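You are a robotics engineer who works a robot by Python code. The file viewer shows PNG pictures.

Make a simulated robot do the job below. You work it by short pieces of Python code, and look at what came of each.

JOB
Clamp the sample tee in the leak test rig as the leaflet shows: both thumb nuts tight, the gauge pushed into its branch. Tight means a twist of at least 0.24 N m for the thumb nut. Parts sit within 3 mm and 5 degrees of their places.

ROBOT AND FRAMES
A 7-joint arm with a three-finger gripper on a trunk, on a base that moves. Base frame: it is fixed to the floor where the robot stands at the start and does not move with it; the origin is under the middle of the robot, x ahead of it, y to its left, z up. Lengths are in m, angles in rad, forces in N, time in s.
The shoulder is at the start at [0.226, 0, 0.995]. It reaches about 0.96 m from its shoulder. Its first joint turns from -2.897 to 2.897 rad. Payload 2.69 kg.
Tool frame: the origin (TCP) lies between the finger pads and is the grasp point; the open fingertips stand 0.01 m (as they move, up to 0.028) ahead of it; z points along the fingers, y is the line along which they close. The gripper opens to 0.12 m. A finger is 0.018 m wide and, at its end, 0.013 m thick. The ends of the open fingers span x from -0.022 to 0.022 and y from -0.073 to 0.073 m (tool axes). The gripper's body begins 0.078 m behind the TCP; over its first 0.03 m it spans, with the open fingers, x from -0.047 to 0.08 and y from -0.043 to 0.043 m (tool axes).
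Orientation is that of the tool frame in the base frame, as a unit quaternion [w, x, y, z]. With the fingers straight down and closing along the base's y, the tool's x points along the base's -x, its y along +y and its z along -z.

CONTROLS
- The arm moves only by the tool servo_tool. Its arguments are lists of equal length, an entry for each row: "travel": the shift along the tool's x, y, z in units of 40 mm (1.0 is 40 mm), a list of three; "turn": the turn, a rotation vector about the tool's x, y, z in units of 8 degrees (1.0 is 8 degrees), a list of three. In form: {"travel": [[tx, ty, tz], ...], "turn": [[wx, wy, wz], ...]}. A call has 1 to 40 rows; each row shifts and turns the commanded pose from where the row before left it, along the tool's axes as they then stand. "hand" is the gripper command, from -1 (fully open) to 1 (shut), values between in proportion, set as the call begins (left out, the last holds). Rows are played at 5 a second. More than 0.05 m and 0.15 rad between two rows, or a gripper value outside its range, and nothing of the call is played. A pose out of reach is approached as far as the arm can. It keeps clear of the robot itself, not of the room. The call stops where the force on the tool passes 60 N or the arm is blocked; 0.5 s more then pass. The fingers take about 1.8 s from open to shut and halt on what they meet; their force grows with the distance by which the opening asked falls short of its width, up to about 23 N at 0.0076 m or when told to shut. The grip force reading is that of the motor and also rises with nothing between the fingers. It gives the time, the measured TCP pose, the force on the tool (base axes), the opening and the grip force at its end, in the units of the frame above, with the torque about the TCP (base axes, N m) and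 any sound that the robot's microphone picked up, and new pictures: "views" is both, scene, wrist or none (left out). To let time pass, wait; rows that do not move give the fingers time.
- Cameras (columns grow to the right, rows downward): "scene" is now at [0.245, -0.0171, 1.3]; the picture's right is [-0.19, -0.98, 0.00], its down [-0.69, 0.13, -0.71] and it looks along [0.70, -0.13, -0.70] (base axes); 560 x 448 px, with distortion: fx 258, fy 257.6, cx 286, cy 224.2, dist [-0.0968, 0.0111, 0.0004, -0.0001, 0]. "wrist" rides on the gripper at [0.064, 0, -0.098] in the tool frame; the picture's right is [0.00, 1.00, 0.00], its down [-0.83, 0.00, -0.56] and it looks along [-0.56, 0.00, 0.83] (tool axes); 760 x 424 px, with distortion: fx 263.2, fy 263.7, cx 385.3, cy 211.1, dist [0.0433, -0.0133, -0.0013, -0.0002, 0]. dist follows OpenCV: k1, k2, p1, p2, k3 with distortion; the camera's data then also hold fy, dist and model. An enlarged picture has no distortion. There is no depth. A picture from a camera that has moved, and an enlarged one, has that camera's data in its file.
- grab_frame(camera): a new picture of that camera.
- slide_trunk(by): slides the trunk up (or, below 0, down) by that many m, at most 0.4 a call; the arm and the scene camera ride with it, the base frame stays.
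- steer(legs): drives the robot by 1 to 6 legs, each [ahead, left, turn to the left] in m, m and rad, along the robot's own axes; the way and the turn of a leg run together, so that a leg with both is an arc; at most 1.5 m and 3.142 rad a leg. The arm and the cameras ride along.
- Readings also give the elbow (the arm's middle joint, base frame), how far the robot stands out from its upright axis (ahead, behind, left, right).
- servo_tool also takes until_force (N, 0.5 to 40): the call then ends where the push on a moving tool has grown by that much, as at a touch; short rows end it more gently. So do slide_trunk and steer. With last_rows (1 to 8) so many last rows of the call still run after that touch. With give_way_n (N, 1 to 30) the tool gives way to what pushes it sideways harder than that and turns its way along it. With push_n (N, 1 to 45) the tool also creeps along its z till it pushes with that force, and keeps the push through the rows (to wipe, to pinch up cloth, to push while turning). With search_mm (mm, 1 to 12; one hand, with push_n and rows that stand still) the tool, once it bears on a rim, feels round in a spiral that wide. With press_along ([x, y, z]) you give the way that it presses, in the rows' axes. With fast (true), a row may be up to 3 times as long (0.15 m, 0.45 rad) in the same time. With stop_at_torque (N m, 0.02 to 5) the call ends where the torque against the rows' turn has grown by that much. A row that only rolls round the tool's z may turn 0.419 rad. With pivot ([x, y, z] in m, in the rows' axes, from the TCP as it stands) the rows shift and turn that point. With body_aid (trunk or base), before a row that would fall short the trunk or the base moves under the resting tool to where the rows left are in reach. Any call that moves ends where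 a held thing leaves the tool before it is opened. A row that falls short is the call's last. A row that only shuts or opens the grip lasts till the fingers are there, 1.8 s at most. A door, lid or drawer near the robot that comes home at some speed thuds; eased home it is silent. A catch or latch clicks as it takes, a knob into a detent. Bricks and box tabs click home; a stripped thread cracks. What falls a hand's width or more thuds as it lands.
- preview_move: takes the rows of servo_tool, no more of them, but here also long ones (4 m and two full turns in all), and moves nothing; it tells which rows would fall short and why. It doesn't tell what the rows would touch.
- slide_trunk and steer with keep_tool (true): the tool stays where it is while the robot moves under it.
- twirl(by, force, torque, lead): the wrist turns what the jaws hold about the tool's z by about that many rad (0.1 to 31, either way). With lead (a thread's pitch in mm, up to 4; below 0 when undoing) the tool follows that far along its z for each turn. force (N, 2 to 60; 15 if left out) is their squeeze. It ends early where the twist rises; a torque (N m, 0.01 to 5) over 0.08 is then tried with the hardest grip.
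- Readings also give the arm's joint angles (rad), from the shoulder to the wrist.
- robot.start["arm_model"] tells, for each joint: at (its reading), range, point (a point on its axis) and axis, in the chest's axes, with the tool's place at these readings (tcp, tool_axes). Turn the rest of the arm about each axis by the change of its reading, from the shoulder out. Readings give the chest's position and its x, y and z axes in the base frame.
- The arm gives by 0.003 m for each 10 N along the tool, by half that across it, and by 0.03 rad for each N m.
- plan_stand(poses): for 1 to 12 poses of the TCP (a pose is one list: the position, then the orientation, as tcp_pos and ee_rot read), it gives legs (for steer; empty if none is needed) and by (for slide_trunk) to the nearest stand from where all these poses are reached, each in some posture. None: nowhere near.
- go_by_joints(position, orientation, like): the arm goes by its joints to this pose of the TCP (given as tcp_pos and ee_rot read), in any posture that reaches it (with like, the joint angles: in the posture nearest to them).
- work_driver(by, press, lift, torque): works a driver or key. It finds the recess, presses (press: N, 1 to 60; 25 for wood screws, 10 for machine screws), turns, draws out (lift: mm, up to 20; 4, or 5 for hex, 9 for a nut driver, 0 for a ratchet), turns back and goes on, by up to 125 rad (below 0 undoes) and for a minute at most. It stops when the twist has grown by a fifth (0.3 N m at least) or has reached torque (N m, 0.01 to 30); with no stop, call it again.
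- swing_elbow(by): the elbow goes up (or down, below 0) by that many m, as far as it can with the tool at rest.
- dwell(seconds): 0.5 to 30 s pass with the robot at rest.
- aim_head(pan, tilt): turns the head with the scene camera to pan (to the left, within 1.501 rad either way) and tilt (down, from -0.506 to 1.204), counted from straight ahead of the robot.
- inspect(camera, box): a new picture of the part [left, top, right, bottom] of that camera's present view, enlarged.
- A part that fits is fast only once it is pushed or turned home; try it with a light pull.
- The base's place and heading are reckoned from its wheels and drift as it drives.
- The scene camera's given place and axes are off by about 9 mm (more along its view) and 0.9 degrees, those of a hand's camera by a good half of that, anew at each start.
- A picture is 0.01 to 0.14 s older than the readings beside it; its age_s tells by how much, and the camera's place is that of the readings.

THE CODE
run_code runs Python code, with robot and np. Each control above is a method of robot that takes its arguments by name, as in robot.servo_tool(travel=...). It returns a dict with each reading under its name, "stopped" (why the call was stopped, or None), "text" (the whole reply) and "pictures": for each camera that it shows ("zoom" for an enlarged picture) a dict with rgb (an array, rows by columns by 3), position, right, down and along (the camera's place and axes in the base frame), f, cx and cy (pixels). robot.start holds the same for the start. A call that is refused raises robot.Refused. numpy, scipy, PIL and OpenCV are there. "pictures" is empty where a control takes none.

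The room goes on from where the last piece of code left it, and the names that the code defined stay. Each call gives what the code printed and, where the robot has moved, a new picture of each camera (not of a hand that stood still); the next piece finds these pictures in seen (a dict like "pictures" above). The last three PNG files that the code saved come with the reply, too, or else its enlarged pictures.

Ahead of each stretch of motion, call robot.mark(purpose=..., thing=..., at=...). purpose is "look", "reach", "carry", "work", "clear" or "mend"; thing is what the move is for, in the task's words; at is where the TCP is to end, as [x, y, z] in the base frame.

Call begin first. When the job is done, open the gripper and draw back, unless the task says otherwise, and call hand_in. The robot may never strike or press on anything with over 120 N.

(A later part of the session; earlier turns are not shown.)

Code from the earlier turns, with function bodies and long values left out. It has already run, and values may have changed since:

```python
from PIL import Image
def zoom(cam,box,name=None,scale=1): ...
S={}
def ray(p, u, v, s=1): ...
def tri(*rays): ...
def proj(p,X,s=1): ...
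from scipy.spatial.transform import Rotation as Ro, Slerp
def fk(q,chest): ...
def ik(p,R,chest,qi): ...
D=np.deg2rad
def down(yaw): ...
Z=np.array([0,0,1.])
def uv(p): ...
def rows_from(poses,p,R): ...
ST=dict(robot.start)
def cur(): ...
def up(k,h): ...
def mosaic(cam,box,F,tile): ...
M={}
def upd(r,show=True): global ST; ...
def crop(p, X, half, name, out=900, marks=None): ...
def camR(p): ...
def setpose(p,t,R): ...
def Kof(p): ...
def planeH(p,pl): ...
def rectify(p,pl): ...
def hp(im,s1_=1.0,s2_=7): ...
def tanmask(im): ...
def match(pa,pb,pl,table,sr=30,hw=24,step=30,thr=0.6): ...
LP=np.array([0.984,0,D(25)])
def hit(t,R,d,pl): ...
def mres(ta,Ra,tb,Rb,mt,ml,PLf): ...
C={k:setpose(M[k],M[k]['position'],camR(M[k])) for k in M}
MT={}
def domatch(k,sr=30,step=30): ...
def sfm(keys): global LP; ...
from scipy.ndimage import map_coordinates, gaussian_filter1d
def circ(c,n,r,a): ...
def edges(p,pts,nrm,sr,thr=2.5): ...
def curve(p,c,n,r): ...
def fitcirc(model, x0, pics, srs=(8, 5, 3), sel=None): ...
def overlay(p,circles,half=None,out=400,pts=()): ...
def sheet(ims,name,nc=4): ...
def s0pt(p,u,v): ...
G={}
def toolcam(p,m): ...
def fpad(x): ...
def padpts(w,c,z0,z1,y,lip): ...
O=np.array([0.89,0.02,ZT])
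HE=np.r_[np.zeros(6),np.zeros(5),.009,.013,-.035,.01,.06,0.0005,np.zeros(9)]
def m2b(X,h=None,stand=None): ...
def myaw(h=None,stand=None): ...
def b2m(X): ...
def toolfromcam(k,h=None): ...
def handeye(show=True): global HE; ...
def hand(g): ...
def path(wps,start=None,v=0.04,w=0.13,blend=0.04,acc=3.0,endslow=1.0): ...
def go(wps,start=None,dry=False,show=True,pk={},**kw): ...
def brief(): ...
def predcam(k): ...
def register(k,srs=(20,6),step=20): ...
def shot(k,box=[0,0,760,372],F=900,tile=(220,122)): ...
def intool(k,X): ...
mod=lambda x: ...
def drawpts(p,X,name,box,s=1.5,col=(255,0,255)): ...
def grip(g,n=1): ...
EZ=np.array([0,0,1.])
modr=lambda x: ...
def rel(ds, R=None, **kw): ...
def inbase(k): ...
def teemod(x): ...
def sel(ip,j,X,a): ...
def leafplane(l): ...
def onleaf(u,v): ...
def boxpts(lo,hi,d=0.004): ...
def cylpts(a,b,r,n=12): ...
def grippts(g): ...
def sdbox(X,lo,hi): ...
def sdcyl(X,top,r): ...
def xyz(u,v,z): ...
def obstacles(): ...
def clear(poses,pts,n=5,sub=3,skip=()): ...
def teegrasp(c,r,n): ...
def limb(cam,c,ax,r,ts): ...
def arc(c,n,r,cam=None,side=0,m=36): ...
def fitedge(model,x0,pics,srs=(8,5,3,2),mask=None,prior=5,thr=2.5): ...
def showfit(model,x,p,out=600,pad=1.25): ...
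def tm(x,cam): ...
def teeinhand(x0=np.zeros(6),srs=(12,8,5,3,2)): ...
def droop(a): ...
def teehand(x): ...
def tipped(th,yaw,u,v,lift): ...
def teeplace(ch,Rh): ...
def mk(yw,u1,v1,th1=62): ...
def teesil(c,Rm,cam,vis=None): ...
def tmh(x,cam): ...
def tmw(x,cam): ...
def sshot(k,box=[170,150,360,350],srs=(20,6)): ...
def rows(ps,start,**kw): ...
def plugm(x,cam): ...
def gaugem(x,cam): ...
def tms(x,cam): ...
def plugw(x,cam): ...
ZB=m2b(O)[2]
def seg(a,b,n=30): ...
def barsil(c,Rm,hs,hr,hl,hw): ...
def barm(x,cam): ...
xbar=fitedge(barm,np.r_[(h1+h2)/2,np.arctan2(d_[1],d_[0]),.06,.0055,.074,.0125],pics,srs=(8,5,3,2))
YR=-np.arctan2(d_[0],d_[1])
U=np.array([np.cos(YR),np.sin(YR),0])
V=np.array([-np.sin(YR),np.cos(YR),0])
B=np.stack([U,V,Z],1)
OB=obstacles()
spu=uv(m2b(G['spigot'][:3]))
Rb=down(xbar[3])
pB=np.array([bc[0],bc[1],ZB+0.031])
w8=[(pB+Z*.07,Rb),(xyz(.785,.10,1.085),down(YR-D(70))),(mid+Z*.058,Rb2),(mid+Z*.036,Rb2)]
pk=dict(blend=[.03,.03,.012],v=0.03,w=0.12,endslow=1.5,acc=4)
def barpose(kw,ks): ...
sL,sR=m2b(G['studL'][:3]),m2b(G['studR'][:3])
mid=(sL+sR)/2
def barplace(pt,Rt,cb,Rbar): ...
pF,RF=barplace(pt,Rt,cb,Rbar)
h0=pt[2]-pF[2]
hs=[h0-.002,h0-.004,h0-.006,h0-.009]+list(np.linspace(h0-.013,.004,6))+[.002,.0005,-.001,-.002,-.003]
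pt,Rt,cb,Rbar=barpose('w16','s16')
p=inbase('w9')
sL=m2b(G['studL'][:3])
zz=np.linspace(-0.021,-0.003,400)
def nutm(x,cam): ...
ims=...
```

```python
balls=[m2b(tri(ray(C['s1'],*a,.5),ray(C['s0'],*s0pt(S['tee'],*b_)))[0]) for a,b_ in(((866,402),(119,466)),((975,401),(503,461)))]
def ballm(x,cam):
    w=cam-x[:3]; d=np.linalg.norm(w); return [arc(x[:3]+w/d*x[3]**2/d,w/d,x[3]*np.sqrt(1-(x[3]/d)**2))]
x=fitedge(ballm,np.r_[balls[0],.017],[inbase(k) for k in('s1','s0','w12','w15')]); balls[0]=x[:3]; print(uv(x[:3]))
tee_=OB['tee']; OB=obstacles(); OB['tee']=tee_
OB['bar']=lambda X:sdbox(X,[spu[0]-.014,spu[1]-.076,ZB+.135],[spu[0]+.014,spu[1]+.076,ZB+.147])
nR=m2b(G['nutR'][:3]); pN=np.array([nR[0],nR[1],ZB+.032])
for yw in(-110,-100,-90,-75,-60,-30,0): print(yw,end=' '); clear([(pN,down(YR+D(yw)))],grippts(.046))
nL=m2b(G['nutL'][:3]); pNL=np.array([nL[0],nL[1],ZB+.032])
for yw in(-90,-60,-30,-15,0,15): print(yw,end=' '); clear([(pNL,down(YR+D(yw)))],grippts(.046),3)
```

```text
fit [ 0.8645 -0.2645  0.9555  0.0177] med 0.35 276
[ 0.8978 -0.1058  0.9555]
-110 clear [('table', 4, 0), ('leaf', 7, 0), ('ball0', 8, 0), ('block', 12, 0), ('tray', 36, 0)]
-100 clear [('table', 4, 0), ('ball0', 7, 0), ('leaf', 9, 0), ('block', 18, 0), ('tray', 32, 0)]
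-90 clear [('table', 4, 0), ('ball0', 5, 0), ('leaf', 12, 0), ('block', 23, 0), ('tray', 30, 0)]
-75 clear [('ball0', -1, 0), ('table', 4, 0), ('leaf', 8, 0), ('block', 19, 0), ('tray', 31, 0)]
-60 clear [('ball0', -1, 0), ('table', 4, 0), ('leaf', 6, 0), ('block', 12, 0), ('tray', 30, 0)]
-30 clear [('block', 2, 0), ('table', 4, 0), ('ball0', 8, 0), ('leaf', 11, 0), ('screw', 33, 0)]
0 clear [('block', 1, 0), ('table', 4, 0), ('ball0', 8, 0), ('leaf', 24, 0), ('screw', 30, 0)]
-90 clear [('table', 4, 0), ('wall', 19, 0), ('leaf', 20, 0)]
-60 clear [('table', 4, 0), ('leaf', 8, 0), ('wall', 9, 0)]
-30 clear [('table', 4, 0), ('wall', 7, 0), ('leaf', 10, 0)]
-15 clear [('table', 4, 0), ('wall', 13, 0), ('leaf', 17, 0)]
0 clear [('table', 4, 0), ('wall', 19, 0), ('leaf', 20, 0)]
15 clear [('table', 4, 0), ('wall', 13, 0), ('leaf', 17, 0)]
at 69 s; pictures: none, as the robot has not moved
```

```python
RN=down(YR-D(98)); pN=np.array([nR[0],nR[1],ZB+.0335]); st=(pt,Rt)
w9=[(pt+Z*.055,Rt),(np.array([pN[0],pN[1],pt[2]+.05])+V*.015,RN),(pN+Z*.09,RN),(pN+Z*.025,RN)]
pk=dict(blend=[.02,.045,.03],v=0.035,endslow=1.5)
ps=go(w9+[(pN,RN)],start=st,dry=True,pk=pk); clear(ps,grippts(.046),7)
robot.mark(purpose='clear',thing='red clamp bar',at=w9[0][0].tolist())
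grip(0.046)
robot.mark(purpose='reach',thing='thumb nut',at=pN.tolist())
go(w9,start=st,pk=pk)
shot('w17'); handeye(2)
print('nut in tool',intool('w17',G['nutR'][:3]))
sheet([showfit(nutm,np.r_[m2b(G['nutR'][:3]),.012],inbase('w17'),500)],'a.png',1)
```

```text
Traceback (most recent call last):
  File "code60", line 5, in <module>
    ps=go(w9+[(pN,RN)],start=st,dry=True,pk=pk); clear(ps,grippts(.046),7)
  File "code20", line 23, in go
    ps=path(wps,start,**pk); T,Wv=rows_from(ps,*start)
  File "code20", line 20, in path
    return [at(np.interp(t,tt,ss)) for t in np.linspace(0,tt[-1],n+1)[1:]]
            ~~^^^^^^^^^^^^^^^^^^^^
  File "code20", line 13, in at
    d=min(bl[i-1]/v,L[i-1]*.5,L[i]*.5)
          ~~^^^^^
IndexError: list index out of range
at 69 s; pictures: none, as the robot has not moved
```

```python
pk=dict(blend=[.02,.045,.03,.01],v=0.035,endslow=1.5)
ps=go(w9+[(pN,RN)],start=st,dry=True,pk=pk); clear(ps,grippts(.046),7)
```

```text
17 every row is in reach
clear [('table', 5, 16), ('ball0', 8, 16), ('tee', 9, 0), ('bar', 9, 0), ('leaf', 10, 16), ('block', 19, 14), ('studR', 22, 5)]
at 69 s; pictures: scene, wrist
```

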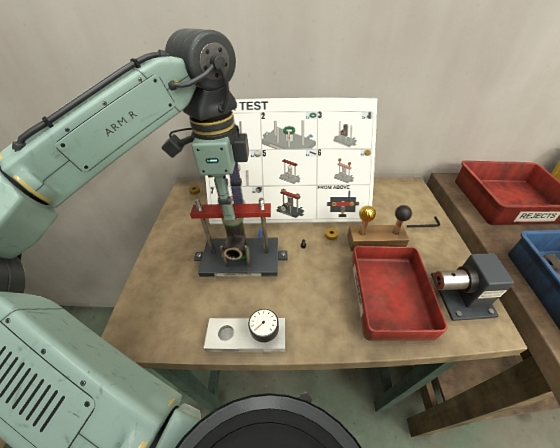

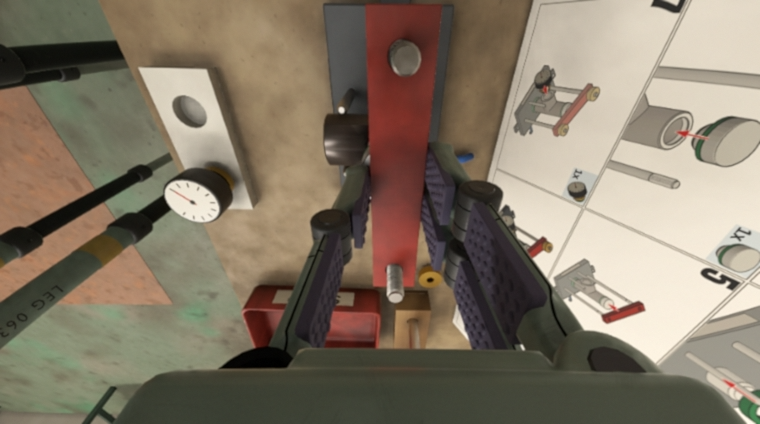

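```python
robot.mark(purpose='clear',thing='red clamp bar',at=w9[0][0].tolist())
grip(0.046)
robot.mark(purpose='reach',thing='thumb nut',at=pN.tolist())
go(w9,start=st,pk=pk)
shot('w17'); handeye(2)
print('nut in tool',intool('w17',G['nutR'][:3]))
sheet([showfit(nutm,np.r_[m2b(G['nutR'][:3]),.012],inbase('w17'),500)],'a.png',1)
```

```text
{'stopped': None, 't': 69.8, 'tcp_pos': [0.8797, 0.0168, 1.0244], 'ee_rot': [0.0, 0.768, 0.641, -0.001], 'ft_force': [-0.2, 0.1, -0.3], 'ft_torque': [0.0, -0.03, 0.02], 'finger_gap': 0.0454, 'gripper_force': 0.0, 'joint angles': [-1.073, 1.864, 1.134, 1.913, -2.016, -1.859, 0.777], 'elbow': [0.6643, 0.2828, 1.1417], 'trunk travel left (down, up)': [-0.602, 0.011]}
['mean force: [0.09, 0.02, -0.44]', "joints allow a turn about the tool's z of: [2.269, -1.571]"]
{'stopped': None, 't': 73.4, 'tcp_pos': [0.8949, -0.2035, 0.9157], 'ee_rot': [-0.002, 0.812, 0.584, 0.0], 'ft_force': [0.4, 0.2, -0.1], 'ft_torque': [0.01, -0.01, -0.02], 'finger_gap': 0.0454, 'gripper_force': 0.1, 'joint angles': [-0.525, 1.862, 1.459, 1.861, -1.885, -1.593, 0.538], 'elbow': [0.784, 0.1416, 1.1311], 'trunk travel left (down, up)': [-0.602, 0.011]}
["joints allow a turn about the tool's z of: [2.443, -3.665]"]
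w17 n 98 56 med 0.106 sd [0.1  0.15 0.09 1.11 0.4  0.34]
mount [ 2.8 -6.4 -6.3  2.8  7.4 -6.3] +- [0.2 0.1 0.3 0.4 0.4 0.6]
map [-10.5  -2.4  12.4   1.9 -38. ] +- [0.2 0.2 0.3 0.6 0.7]
pad [  8.9  13.  -37.1   9.5  60.4   1.4] stands [-2.1  1.6  1.6  0.   0.   0.   0.   0.   0. ]
w16 [ 0.3  0.5  0.5 -2.2  0.8  2.   0.7  0.8 -1.4  0.3  0.9 -2.9]
w17 [-0.2 -0.9 -0.2 -0.  -0.3  2.9  0.   0.4  0.1  3.7 -1.4 -2.1]
nut in tool [0.0011 0.0034 0.0402]
at 73 s; pictures: scene, wrist, a.png
```

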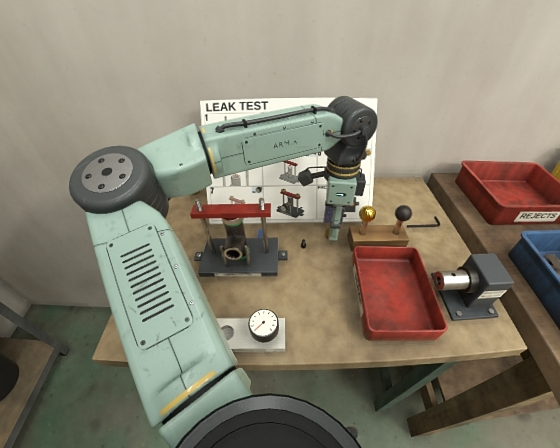

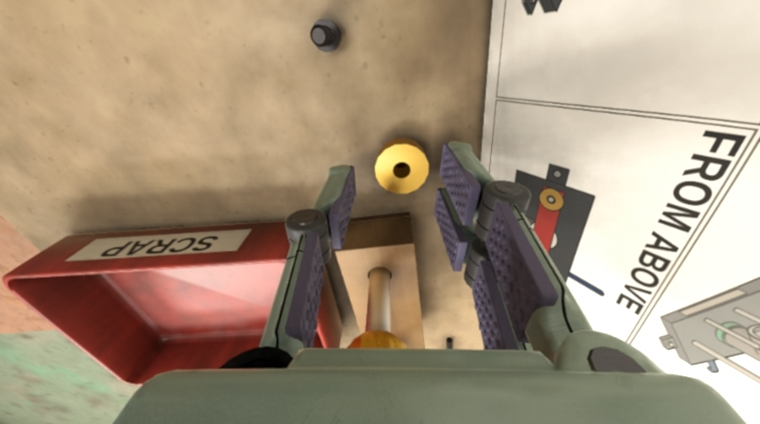

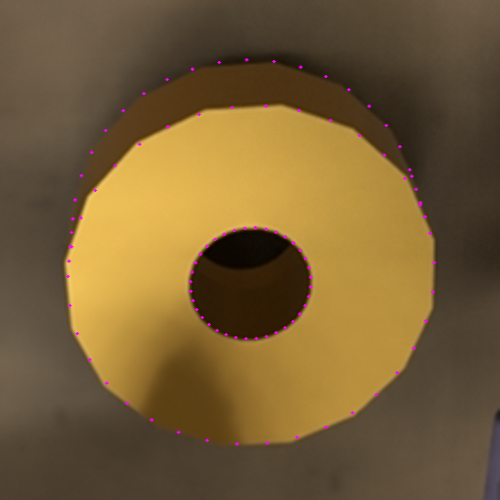

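```python
nR=m2b(G['nutR'][:3]); pN=np.array([nR[0],nR[1],ZB+.0335])
robot.mark(purpose='reach',thing='thumb nut',at=pN.tolist())
go([(pN+Z*.012,RN),(pN,RN)],start=toolfromcam('w17'),pk=dict(v=0.01,blend=.005))
assert np.linalg.norm(ST['ft_force'])<4
grip(0.024)
def nutinhand(z0=.0175):
    p=toolcam(zoom('wrist',[330,140,470,235]),HE)
    def nm(x,cam):
        n=np.array([x[3],x[4],-1.]); n/=np.linalg.norm(n); return [arc(x[:3],n,.0158),arc(x[:3],n,.0052),arc(x[:3]-n*.012,n,.0158,cam,1)]
    x=fitedge(nm,[0,0,z0,0,0],[p],srs=(14,8,5,3),prior=np.array([5,5,5,30,30])); return x,showfit(nm,x,p,500)
xn,im=nutinhand(); sheet([im],'a.png',1)
```

```text
{'stopped': None, 't': 74.9, 'tcp_pos': [0.9025, -0.204, 0.8932], 'ee_rot': [-0.002, 0.812, 0.584, 0.0], 'ft_force': [0.5, -0.4, 0.0], 'ft_torque': [0.02, -0.01, -0.01], 'finger_gap': 0.0454, 'gripper_force': 0.1, 'joint angles': [-0.522, 1.841, 1.501, 1.862, -1.852, -1.562, 0.545], 'elbow': [0.789, 0.1382, 1.1239], 'trunk travel left (down, up)': [-0.602, 0.011]}
["joints allow a turn about the tool's z of: [2.443, -3.665]"]
{'stopped': None, 't': 76.1, 'tcp_pos': [0.9023, -0.204, 0.8932], 'ee_rot': [0.001, 0.812, 0.584, 0.004], 'ft_force': [-0.3, -1.4, 0.4], 'ft_torque': [-0.01, 0.01, -0.04], 'finger_gap': 0.0301, 'gripper_force': 17.2, 'joint angles': [-0.524, 1.843, 1.499, 1.869, -1.847, -1.557, 0.539], 'elbow': [0.7891, 0.1419, 1.1244], 'trunk travel left (down, up)': [-0.602, 0.011]}
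['mean force: [-0.07, 0.13, 0.15]', "joints allow a turn about the tool's z of: [2.443, -3.665]"]
fit [-0.0002  0.0007  0.018   0.0223  0.0006] med 0.48 185
at 76 s; pictures: scene, wrist, a.png
```

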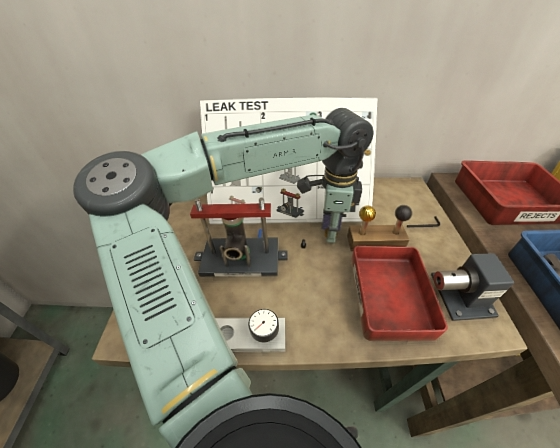

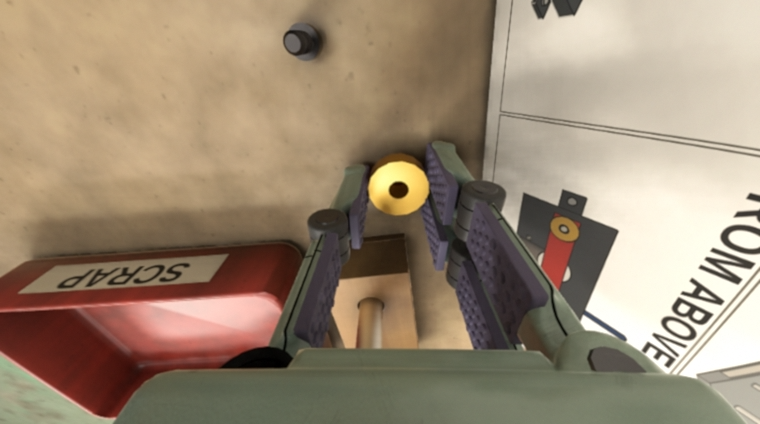

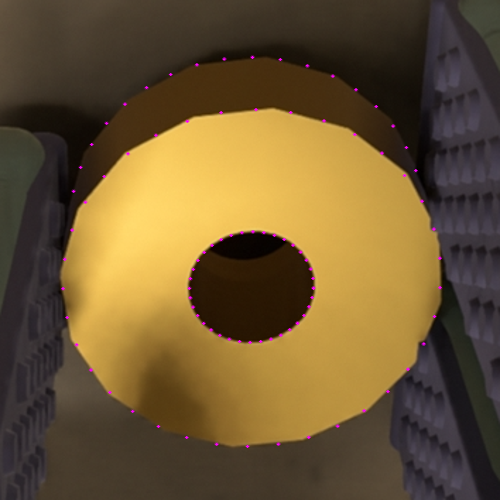

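```python
sR=m2b(G['studR'][:3]); st=cur(); R0=down(YR)
nutT=cylpts([0,0,.018],[0,0,.034],.016,4)
pre=sR+Z*(.034+.005)-R0@[xn[0],xn[1],0]
w10=[(st[0]+Z*.07+V*.004-U*.004,st[1]),(pre+Z*.02-V*.06,down(YR-D(25))),(pre+Z*.018,R0),(pre,R0)]
pk=dict(blend=[.03,.03,.01],v=0.03,w=0.13,endslow=2.5,acc=4)
ps=go(w10,dry=True,pk=pk); clear(ps,grippts(.031)); clear(ps,nutT)
robot.mark(purpose='carry',thing='thumb nut',at=(pre-Z*.006).tolist())
go(w10,pk=pk)
def nutpose(kw,stud,name='a.png',scene=True):
    global xn
    shot(kw); xn,im=nutinhand(xn[2]); pt,Rt=toolfromcam(kw); s_=m2b(G[stud][:3])
    nb=pt+Rt@(xn[:3]+[0,0,.016]); print('nut bottom - stud tip',((nb-s_)@B*1000).round(2),'tool z',Rt[:,2]@B,'tool-stud',((pt+Rt[:,2]*.025-s_)@B*1000).round(2))
    q=proj(seen['scene'],s_)[0]; z_=zoom('scene',[int(q[0]-40),int(q[1]-36),int(q[0]+40),int(q[1]+28)])
    sheet([im,np.array(Image.fromarray(z_['rgb']).crop((58,0,503,445)).resize((500,500),Image.BICUBIC))],name,2)
    return pt,Rt,nb
pt,Rt,nb=nutpose('w18','studR')
```

```text
23 every row is in reach
clear [('table', 10, 0), ('ball0', 12, 0), ('studR', 15, 22), ('leaf', 16, 0), ('block', 18, 0)]
clear [('table', 4, 0), ('studR', 11, 22), ('block', 23, 0), ('leaf', 26, 0), ('bar', 27, 22)]
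{'stopped': None, 't': 81.0, 'tcp_pos': [0.8677, -0.0414, 1.0674], 'ee_rot': [-0.004, 0.09, 0.996, -0.004], 'ft_force': [-0.2, -0.7, -1.2], 'ft_torque': [0.01, 0.03, -0.03], 'finger_gap': 0.0301, 'gripper_force': 17.5, 'joint angles': [-0.976, 2.002, 1.117, 1.862, -2.143, -1.833, -0.887], 'elbow': [0.6744, 0.2442, 1.1894], 'trunk travel left (down, up)': [-0.602, 0.011]}
["joints allow a turn about the tool's z of: [4.014, -2.094]"]
w18 n 416 299 med 0.101 sd [0.05 0.03 0.03 0.06 0.16 0.04]
fit [-0.0004  0.0007  0.0182  0.0204  0.0026] med 0.72 181
nut bottom - stud tip [-1.46  0.9   3.56] tool z [-0.0057 -0.0087 -0.9999] tool-stud [-1.76  0.26 12.77]
at 81 s; pictures: scene, wrist, a.png
```

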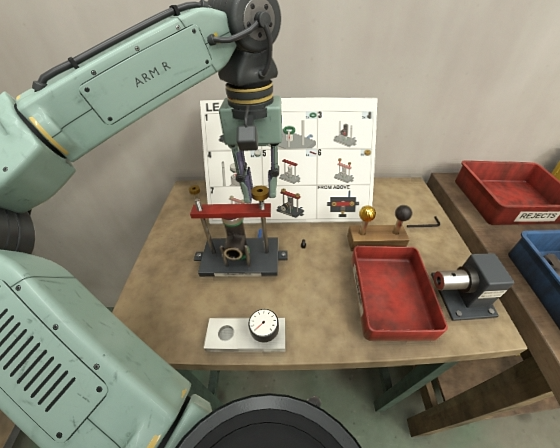

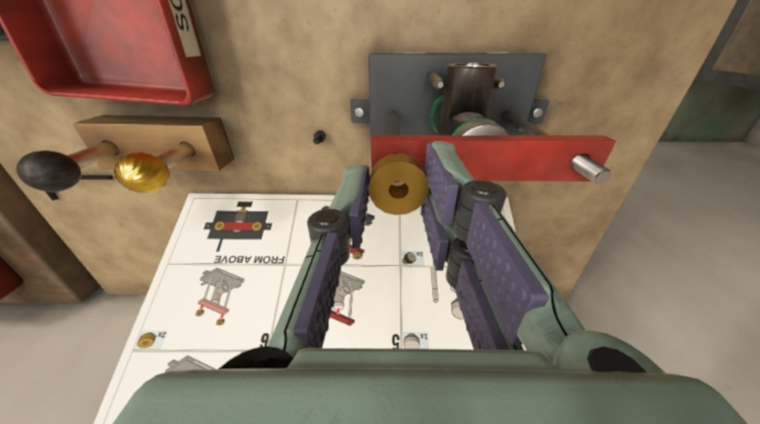

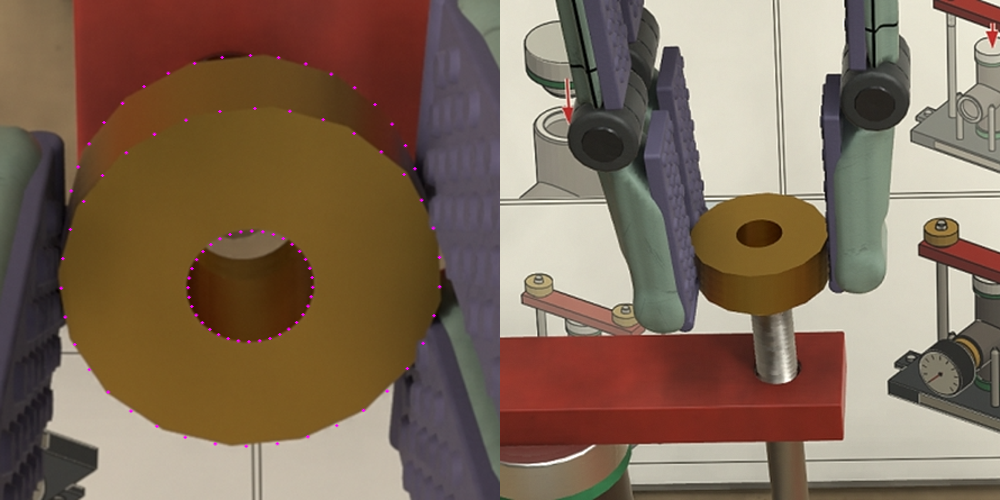

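```python
sR=m2b(G['studR'][:3]); p0=sR-R0@[xn[0]*.7,xn[1]*.7,xn[2]+.016]
robot.mark(purpose='carry',thing='thumb nut',at=(p0-Z*.004).tolist())
rows([(p0+Z*h,R0) for h in [.0025,.0015]+list(np.arange(0.0005,-0.016,-0.001))],(pt,Rt),until_force=3)
pt,Rt,nb=nutpose('w19','studR')
```

```text
{'stopped': None, 't': 85.2, 'tcp_pos': [0.8686, -0.0419, 1.0477], 'ee_rot': [0.001, 0.086, 0.996, 0.0], 'ft_force': [-1.1, 0.3, -0.3], 'ft_torque': [-0.01, 0.03, 0.01], 'finger_gap': 0.0301, 'gripper_force': 17.0, 'joint angles': [-0.977, 1.979, 1.14, 1.904, -2.11, -1.803, -0.911], 'elbow': [0.6802, 0.2528, 1.1814], 'trunk travel left (down, up)': [-0.602, 0.011]}
["joints allow a turn about the tool's z of: [4.014, -2.094]"]
w19 n 372 267 med 0.096 sd [0.05 0.03 0.03 0.06 0.17 0.05]
fit [-0.0003  0.0007  0.0181  0.0149  0.0032] med 0.55 184
nut bottom - stud tip [ -0.05   0.19 -15.08] tool z [ 0.0031 -0.     -1.    ] tool-stud [-0.34 -0.53 -5.99]
at 85 s; pictures: scene, wrist, a.png
```

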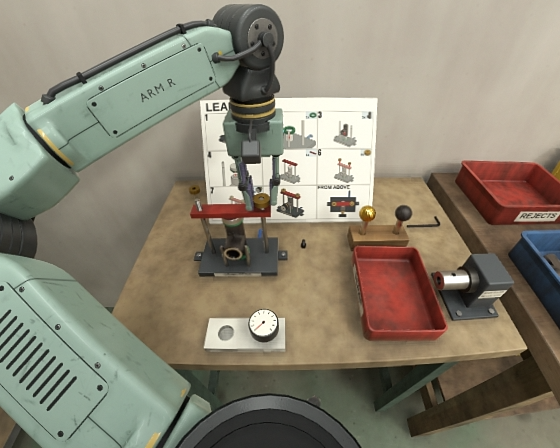

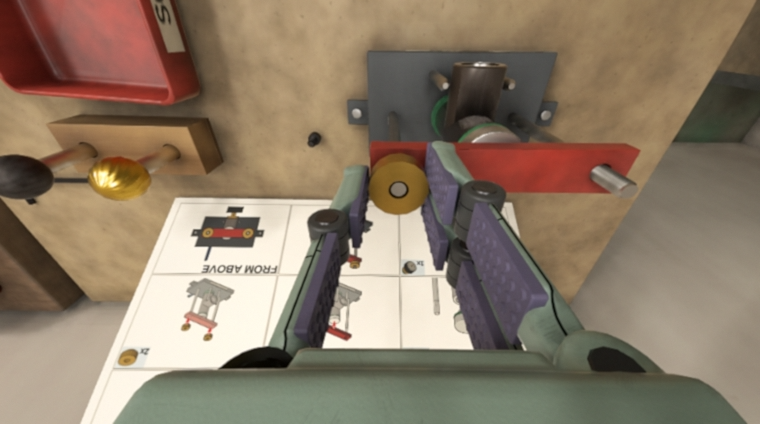

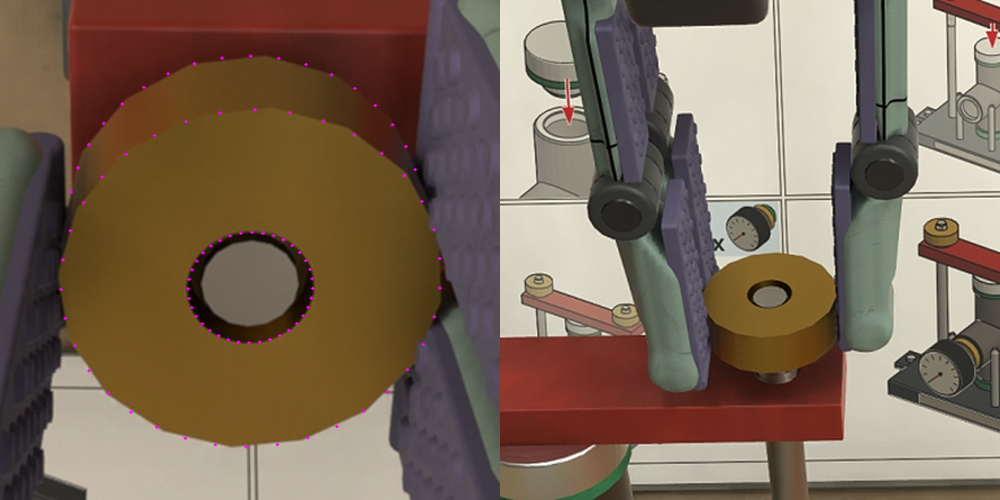

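```python
robot.mark(purpose='carry',thing='thumb nut',at=(pt-Z*.005).tolist())
rel([-Z*0.001]*9,Rt,until_force=3)
pt,Rt,nb=nutpose('w20','studR')
```

```text
{'stopped': "stopped in row 3: the force on the tool changed by as much as was asked; the commanded pose now lies on the row's line, as far along as the tool got", 't': 86.3, 'tcp_pos': [0.8688, -0.0431, 1.0471], 'ee_rot': [0.001, 0.086, 0.996, 0.0], 'ft_force': [0.9, 0.2, 0.7], 'ft_torque': [0.0, -0.01, 0.0], 'finger_gap': 0.0301, 'gripper_force': 17.1, 'joint angles': [-0.977, 1.977, 1.141, 1.906, -2.108, -1.801, -0.911], 'elbow': [0.6804, 0.2498, 1.1808], 'trunk travel left (down, up)': [-0.602, 0.011]}
["joints allow a turn about the tool's z of: [4.014, -2.094]", "stopped in row 3: the force on the tool changed by as much as was asked; the commanded pose now lies on the row's line, as far along as the tool got"]
w20 n 370 265 med 0.093 sd [0.05 0.03 0.03 0.06 0.17 0.05]
fit [-0.0002  0.0007  0.0182  0.0182  0.0019] med 0.63 185
nut bottom - stud tip [  0.04   0.2  -16.17] tool z [ 0.0035 -0.0002 -1.    ] tool-stud [-0.17 -0.5  -6.95]
at 86 s; pictures: scene, wrist, a.png
```

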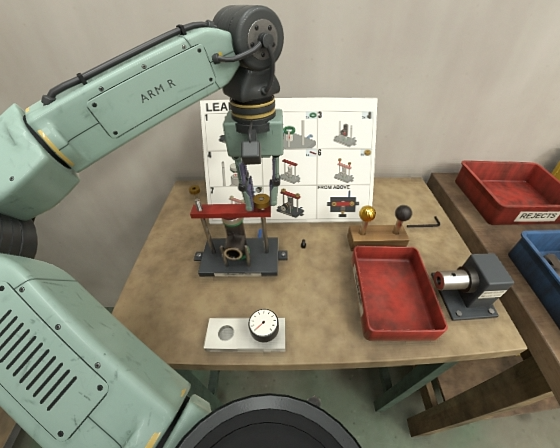

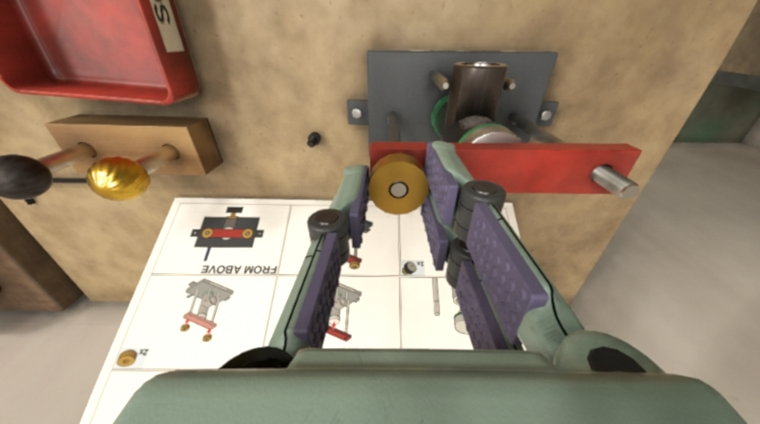

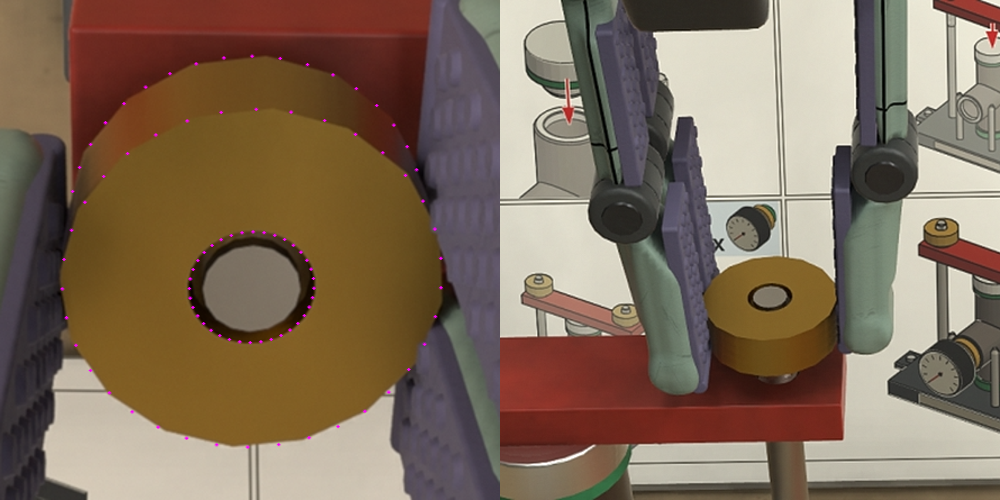

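```python
robot.mark(purpose='work',thing='thumb nut',at=(pt-Z*.005).tolist())
upd(robot.twirl(by=22.0,force=15,lead=1.5))
```

```text
t: 137.6
tcp_pos: [0.8687, -0.0413, 1.0406]
ee_rot: [0.001, 0.983, 0.184, 0.005]
ft_force: [-0.7, 0.9, -0.6]
mean force: [0.32, 0.14, 0.09]
ft_torque: [-0.03, -0.01, -0.01]
finger_gap: 0.0469
gripper_force: 0.1
joint angles: [-0.867, 1.752, 1.009, 1.923, -1.96, -2.007, 1.571]
elbow: [0.7232, 0.2436, 1.1102]
trunk travel left (down, up): [-0.601, 0.012]
robot x, y, heading: [0.2447, -0.0021, -0.007]
stands out: [0.708, 0.306, 0.321, 0.306]
chest position: [0.3715, -0.0017, 1.0253]
chest axes: [[1.0, -0.0029, -0.0002], [0.0029, 1.0, 0.0], [0.0002, 0.0, 1.0]]
head pan, tilt: [-0.19, 0.78]
fingers rolled: 21.991
strokes: 8
at 138 s; pictures: scene, wrist
```

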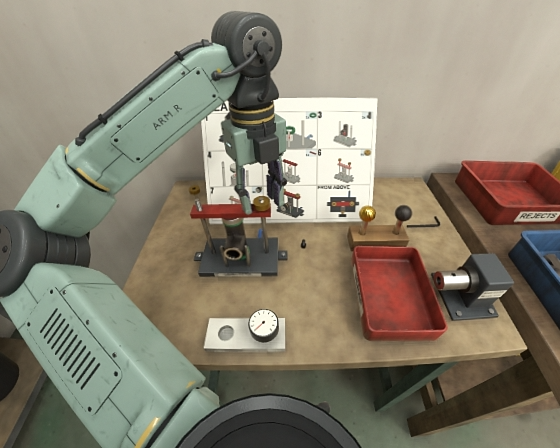

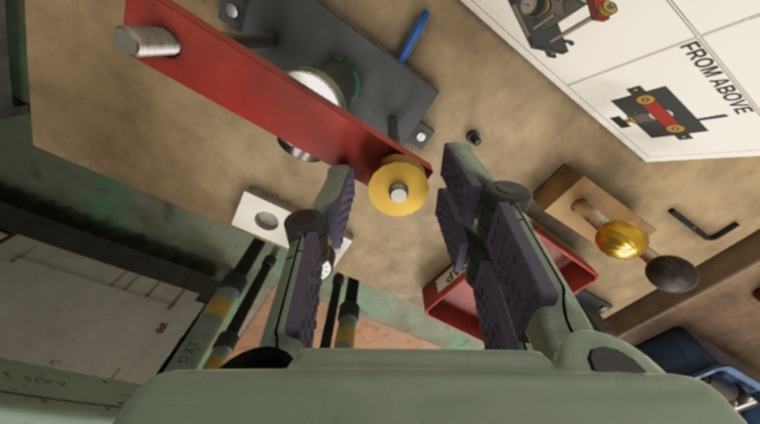

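```python
def state(kw,ks,studs=('studR',),g0=(.001,),name='a.png'):
    pics=[inbase(k) for k in(ks,kw) if k]; ims=[]
    sL,sR=m2b(G['studL'][:3]),m2b(G['studR'][:3]); ZB=m2b(O)[2]
    c1=(sL+sR)/2; c1[2]=ZB+.147; R1=np.stack([V,-U,Z],1)
    def bw(x,cam):
        c=c1+x[:3];R=Ro.from_rotvec(x[3:]).as_matrix()@R1; o=barsil(c,R,*xbar[4:8])[2:]
        if (cam-c)@U<-0.03: o+=[seg(c+R@[-.074,.0139,-.012],c+R@[.074,.0139,-.012],50)]
        return o
    x=fitedge(bw,np.zeros(6),pics,srs=(8,5,3,2)); print('bar off',(x[:3]@B*1000).round(2),'rot deg',np.rad2deg(x[3:]@B).round(2))
    ims+=[showfit(bw,x,p,450,1.1) for p in pics]
    for s_,g in zip(studs,g0):
        c=m2b(G[s_][:3]); c[2]=ZB+.147+.016
        def nm(y,cam): return [arc(c+y,Z,.0158),arc(c+y-Z*.012,Z,.0158,cam,1)]
        y=fitedge(nm,[0,0,g],pics,srs=(8,5,3,2)); print(s_,'nut off',(y@B*1000).round(2)); ims+=[showfit(nm,y,p,450,1.6) for p in pics]
    sheet(ims,name,2 if len(ims)<6 else 3)
shot('w21'); sshot('s21'); state('w21','s21')
```

```text
w21 n 418 140 med 0.109 sd [0.06 0.06 0.03 0.11 0.18 0.06]
s21 n 228 154 med 0.091 sd [0.09 0.12 0.12 0.17 0.23 0.11]
moved [ 0.2907 -0.265  -3.6596] reported [ 0.5 -0.1 -3.6]
fit [-0.0003 -0.0001 -0.0003 -0.0041 -0.0068  0.0046] med 0.48 260
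bar off [-0.28 -0.15 -0.26] rot deg [-0.16 -0.43  0.26]
fit [ 0.     -0.      0.0006] med 0.42 216
studR nut off [ 0.04 -0.03  0.58]
at 138 s; pictures: a.png
```

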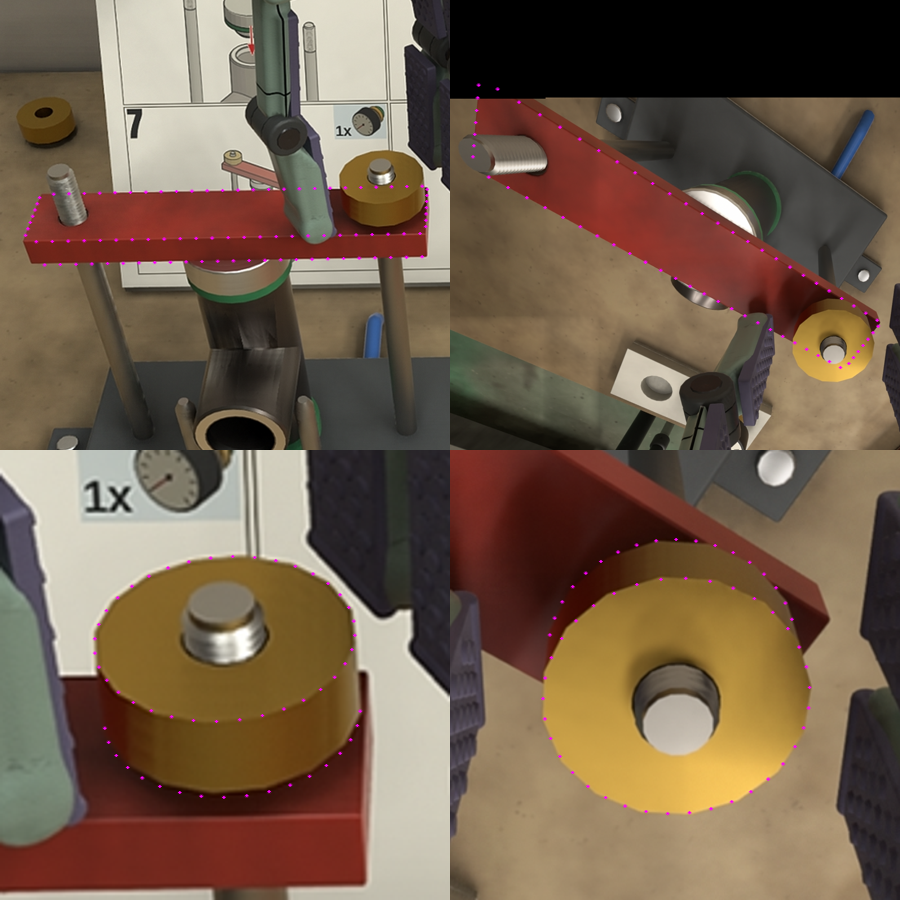

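```python
robot.mark(purpose='work',thing='thumb nut',at=[0.8687,-0.0415,1.040])
upd(robot.twirl(by=4.8,force=15,torque=0.35,lead=1.5))
shot('w22'); sshot('s22'); state('w22','s22',g0=(-.0003,))
```

```text
t: 152.7
tcp_pos: [0.8684, -0.0422, 1.0402]
ee_rot: [0.002, 0.598, 0.802, 0.006]
ft_force: [0.0, -0.7, -0.4]
mean force: [-0.13, 0.44, 0.02]
ft_torque: [-0.02, -0.02, -0.01]
finger_gap: 0.0469
gripper_force: 0.0
joint angles: [-0.951, 1.908, 1.112, 1.927, -2.053, -1.852, 0.159]
elbow: [0.6902, 0.2517, 1.1591]
trunk travel left (down, up): [-0.602, 0.011]
robot x, y, heading: [0.2446, -0.002, -0.007]
stands out: [0.67, 0.306, 0.319, 0.306]
chest position: [0.3711, -0.0018, 1.0251]
chest axes: [[1.0, -0.0029, 0.0004], [0.0029, 1.0, 0.0001], [-0.0004, -0.0001, 1.0]]
head pan, tilt: [-0.19, 0.78]
fingers rolled: 4.8
strokes: 3
w22 n 208 330 med 0.081 sd [0.05 0.04 0.03 0.12 0.14 0.07]
s22 n 229 161 med 0.088 sd [0.1  0.12 0.12 0.16 0.23 0.11]
moved [-0.1805 -0.271  -3.8291] reported [-0.1 -0.2 -3.7]
fit [-0.0004 -0.0003 -0.0001  0.0088 -0.0078  0.0059] med 0.35 244
bar off [-0.3  -0.36 -0.09] rot deg [ 0.58 -0.35  0.34]
fit [ 0.0001 -0.0001 -0.0007] med 0.48 177
studR nut off [ 0.15 -0.05 -0.71]
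at 153 s; pictures: scene, wrist, a.png
```

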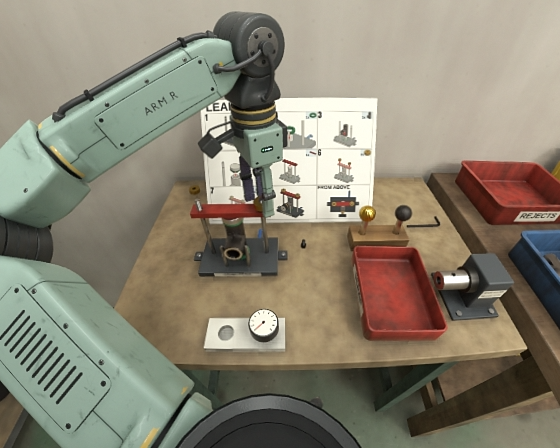

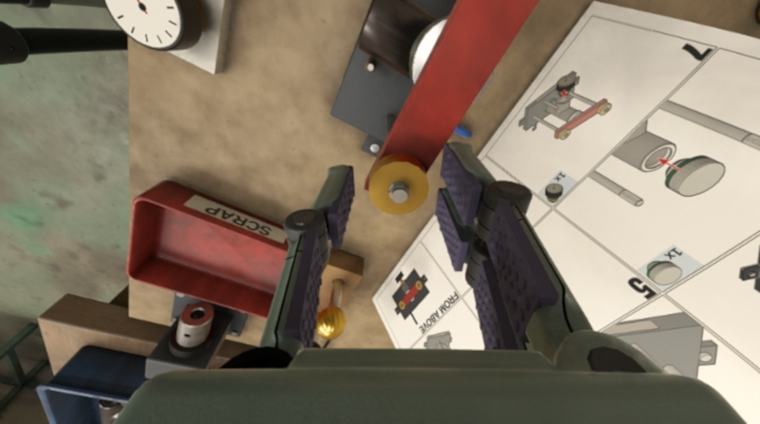

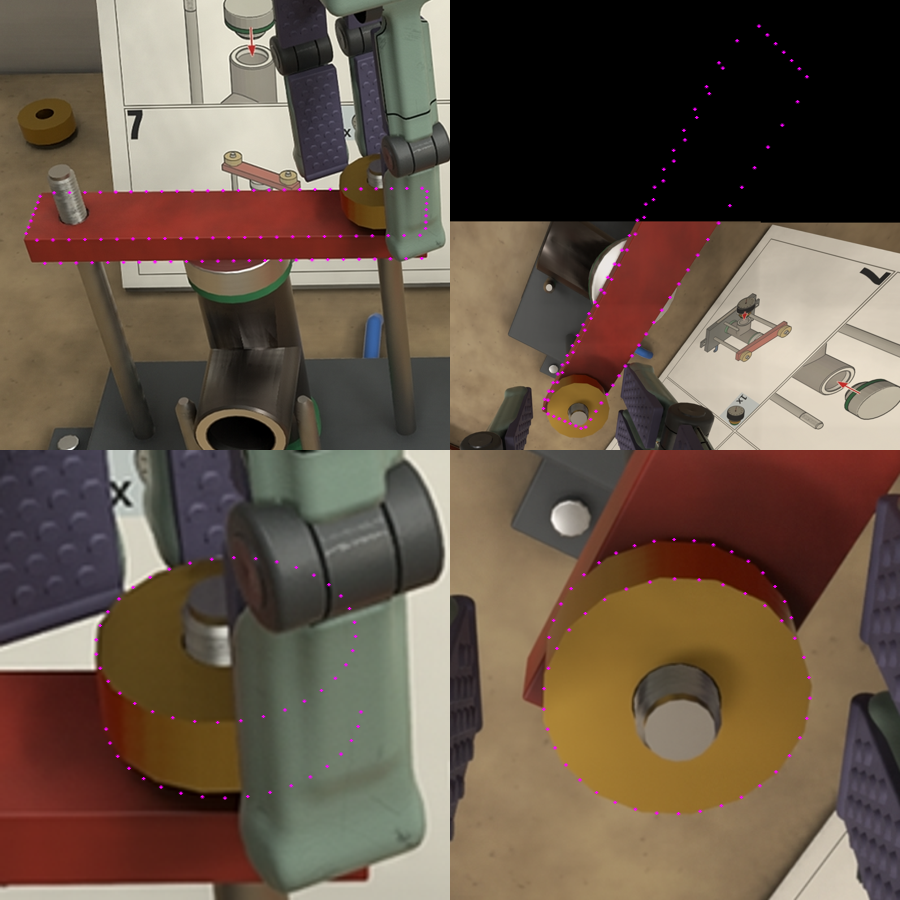

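```python
st2=M['w2']['st']; q=np.array(st2['joint angles']); tp,Rr,pts=fk(q,np.array([0.372,-0.001,1.029]))
p2,R2=toolfromcam('w2'); wc=p2-R2[:,2]*0.235; fa=pts[5]-pts[4]; fa/=np.linalg.norm(fa); ax=np.cross(fa,R2[:,2]); ax/=np.linalg.norm(ax)
g2=setpose(S['g2'],inbase('s1')['position'],camR(inbase('s1')))
for n,q_ in(('cap',(507,153)),('cable',(545,150)),('cable2',(582,290)),('left',(285,105))):
    x,e=tri(ray(g2,*q_,2),(wc,ax)); print(n,(x-wc)@ax,e[0]*2)
print(proj(g2,wc,2),ax@B, 'px/m',2*g2['f']/((wc-g2['position'])@g2['along']))
pl=leafplane(LP); print('leaf',[uv(onleaf(*q)) for q in((371,63),(405,430))])
nL=m2b(G['nutL'][:3]); pNL=np.array([nL[0],nL[1],ZB+.0335]); print(uv(nL))
st=toolfromcam('w22')
for yw in(-90,0):
    RL=down(YR+D(yw))
    w11=[(st[0]+Z*.04,st[1]),(xyz(.93,.32,1.075),down(YR+D(yw*.7-63*.3))),(xyz(1.05,.35,.97),RL),(pNL+Z*.035+V*.003-U*.003,RL)]
    ps=go(w11+[(pNL,RL)],start=st,dry=True,pk=dict(blend=[.018,.06,.04,.01],v=.035,endslow=2)); clear(ps,grippts(.047),6)
    q,e=ik(*w11[-1],np.array([.372,0,1.025]),np.array(st2['joint angles'])); print(q,e,uv(fk(q,np.array([.372,0,1.025]))[2][3]))
```

```text
cap -0.032840510321132665 0.00021441118059612856
cable -0.04678627819385238 0.0012224489542189238
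cable2 -0.052130675224527995 0.0436269459681692
left 0.04330318935683689 0.01457319854585395
[[416.631  153.0789]] [ 0.076   0.9971 -0.0012] px/m 2844.782815151319
leaf [array([1.1193, 0.2678, 1.1243]), array([0.9696, 0.2677, 0.8654])]
[1.1104 0.3414 0.8753]
20 every row is in reach
clear [('table', 5, 19), ('bar', 12, 0), ('studR', 18, 0), ('wall', 20, 19), ('studL', 20, 6), ('leaf', 20, 19)]
[-0.5211  1.7825  1.5861  0.6202 -1.7073 -1.7337  1.6418] 0.00024526806440694336 [0.7563 0.2844 1.1002]
20 every row is in reach
clear [('table', 5, 19), ('bar', 12, 0), ('studR', 18, 0), ('wall', 20, 19), ('leaf', 20, 19), ('studL', 24, 6)]
[-0.5203  1.7919  1.616   0.619  -1.7366 -1.7244  0.0732] 0.0001096789673965674 [0.756  0.2838 1.1025]
at 153 s; pictures: scene, wrist
```

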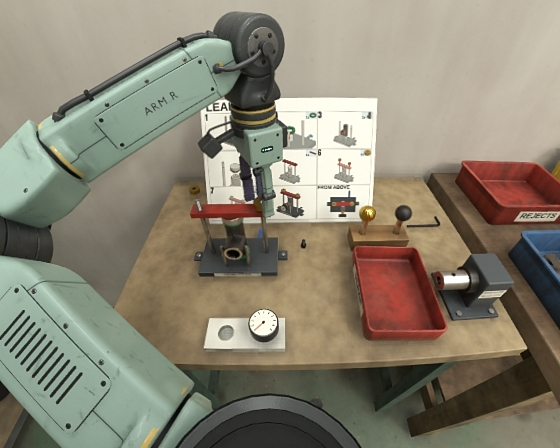

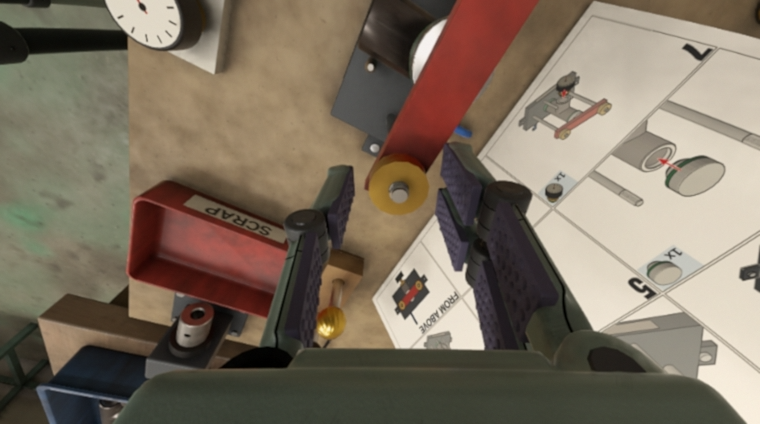

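```python
RL=down(YR)
w11=[(st[0]+Z*.042,st[1]),(xyz(.93,.32,1.075),down(YR-D(19))),(xyz(1.05,.35,.97),RL),(pNL+Z*.03+V*.002-U*.002,RL)]
robot.mark(purpose='reach',thing='second thumb nut',at=pNL.tolist())
go(w11,start=st,pk=dict(blend=[.018,.06,.04,.01],v=.035,endslow=2))
shot('w23'); print('nut in tool',intool('w23',G['nutL'][:3]),toolfromcam('w23')[0],w11[-1][0])
sheet([showfit(nutm,np.r_[m2b(G['nutL'][:3]),.012],inbase('w23'),500)],'a.png',1)
```

```text
{'stopped': None, 't': 156.8, 'tcp_pos': [1.1526, 0.1396, 0.9239], 'ee_rot': [0.001, 0.09, 0.996, 0.003], 'ft_force': [0.1, 1.0, 0.3], 'ft_torque': [0.05, 0.02, 0.01], 'finger_gap': 0.0469, 'gripper_force': 0.2, 'joint angles': [-0.517, 1.761, 1.541, 0.613, -1.651, -1.742, 0.073], 'elbow': [0.797, 0.1415, 1.0955], 'trunk travel left (down, up)': [-0.602, 0.011]}
["joints allow a turn about the tool's z of: [2.793, -2.967]"]
code21:12: RuntimeWarning: invalid value encountered in sqrt
  sd=np.sqrt(np.diag(np.linalg.inv(s.jac.T@s.jac)))*0.2*1000
w23 n 5 0 med 0.076 sd [nan nan nan nan nan nan]
nut in tool [ 0.0004 -0.0028  0.047 ] [1.1555 0.1392 0.9223] [1.152  0.14   0.9229]
at 157 s; pictures: scene, wrist, a.png
```

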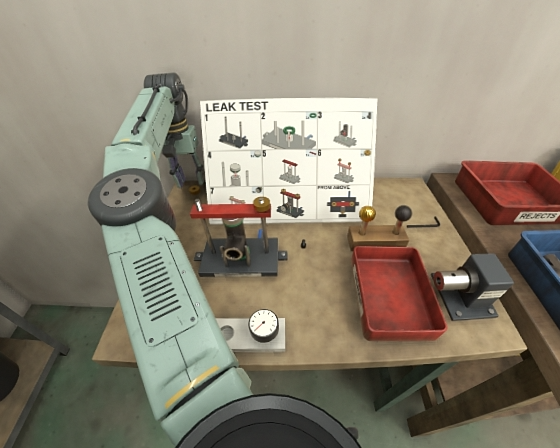

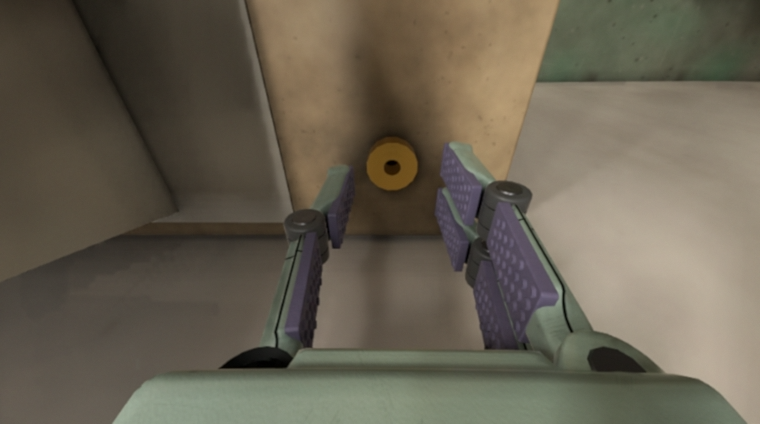

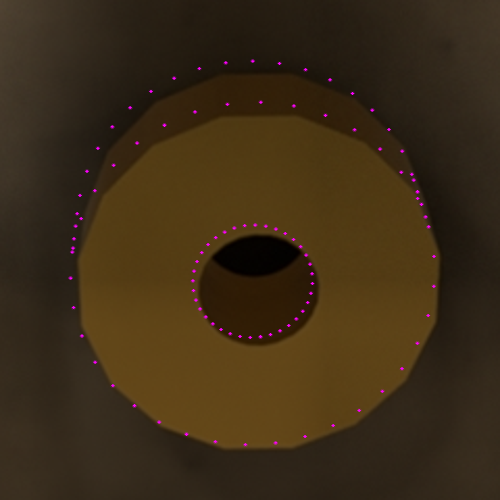

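```python
del MT['w23']
tc=toolcam(M['w23'],HE)
def nm(x,cam): return [arc(x[:3],-EZ,.0158),arc(x[:3],-EZ,.0052),arc(x[:3]+EZ*.012,-EZ,.0158,cam,1)]
x=fitedge(nm,[-.001,-.0022,.048],[tc],srs=(8,5,3),prior=np.array([5,5,20000]))
pt,Rt=cur(); nl=pt+Rt@x; print(nl,m2b(G['nutL'][:3]))
pNL=nl+Z*.0175
robot.mark(purpose='reach',thing='second thumb nut',at=pNL.tolist())
go([(pNL+Z*.014,RL),(pNL,RL)],pk=dict(v=0.01,blend=.005))
assert np.linalg.norm(ST['ft_force'])<4
grip(0.024)
xn,im=nutinhand(); sheet([im],'a.png',1)
```

```text
fit [-0.0009 -0.0022  0.048 ] med 0.36 183
[1.1532 0.1375 0.8759] [1.1536 0.1376 0.8753]
{'stopped': None, 't': 158.5, 'tcp_pos': [1.1532, 0.1379, 0.8919], 'ee_rot': [-0.001, 0.091, 0.996, -0.001], 'ft_force': [0.0, -0.6, 0.6], 'ft_torque': [0.03, 0.02, -0.02], 'finger_gap': 0.0469, 'gripper_force': 0.0, 'joint angles': [-0.545, 1.71, 1.532, 0.672, -1.632, -1.703, 0.044], 'elbow': [0.7937, 0.1527, 1.0771], 'trunk travel left (down, up)': [-0.602, 0.011]}
["joints allow a turn about the tool's z of: [2.967, -2.967]"]
{'stopped': None, 't': 159.7, 'tcp_pos': [1.1532, 0.1377, 0.892], 'ee_rot': [0.0, 0.091, 0.996, -0.001], 'ft_force': [0.3, -0.7, -0.3], 'ft_torque': [0.0, 0.01, 0.0], 'finger_gap': 0.0303, 'gripper_force': 17.9, 'joint angles': [-0.545, 1.71, 1.532, 0.674, -1.632, -1.703, 0.044], 'elbow': [0.7937, 0.1527, 1.0771], 'trunk travel left (down, up)': [-0.602, 0.011]}
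['mean force: [0.1, -0.2, 0.01]', "joints allow a turn about the tool's z of: [2.967, -2.967]"]
fit [ 0.0001  0.0006  0.0165  0.0205 -0.0028] med 0.62 185
at 160 s; pictures: scene, wrist, a.png
```

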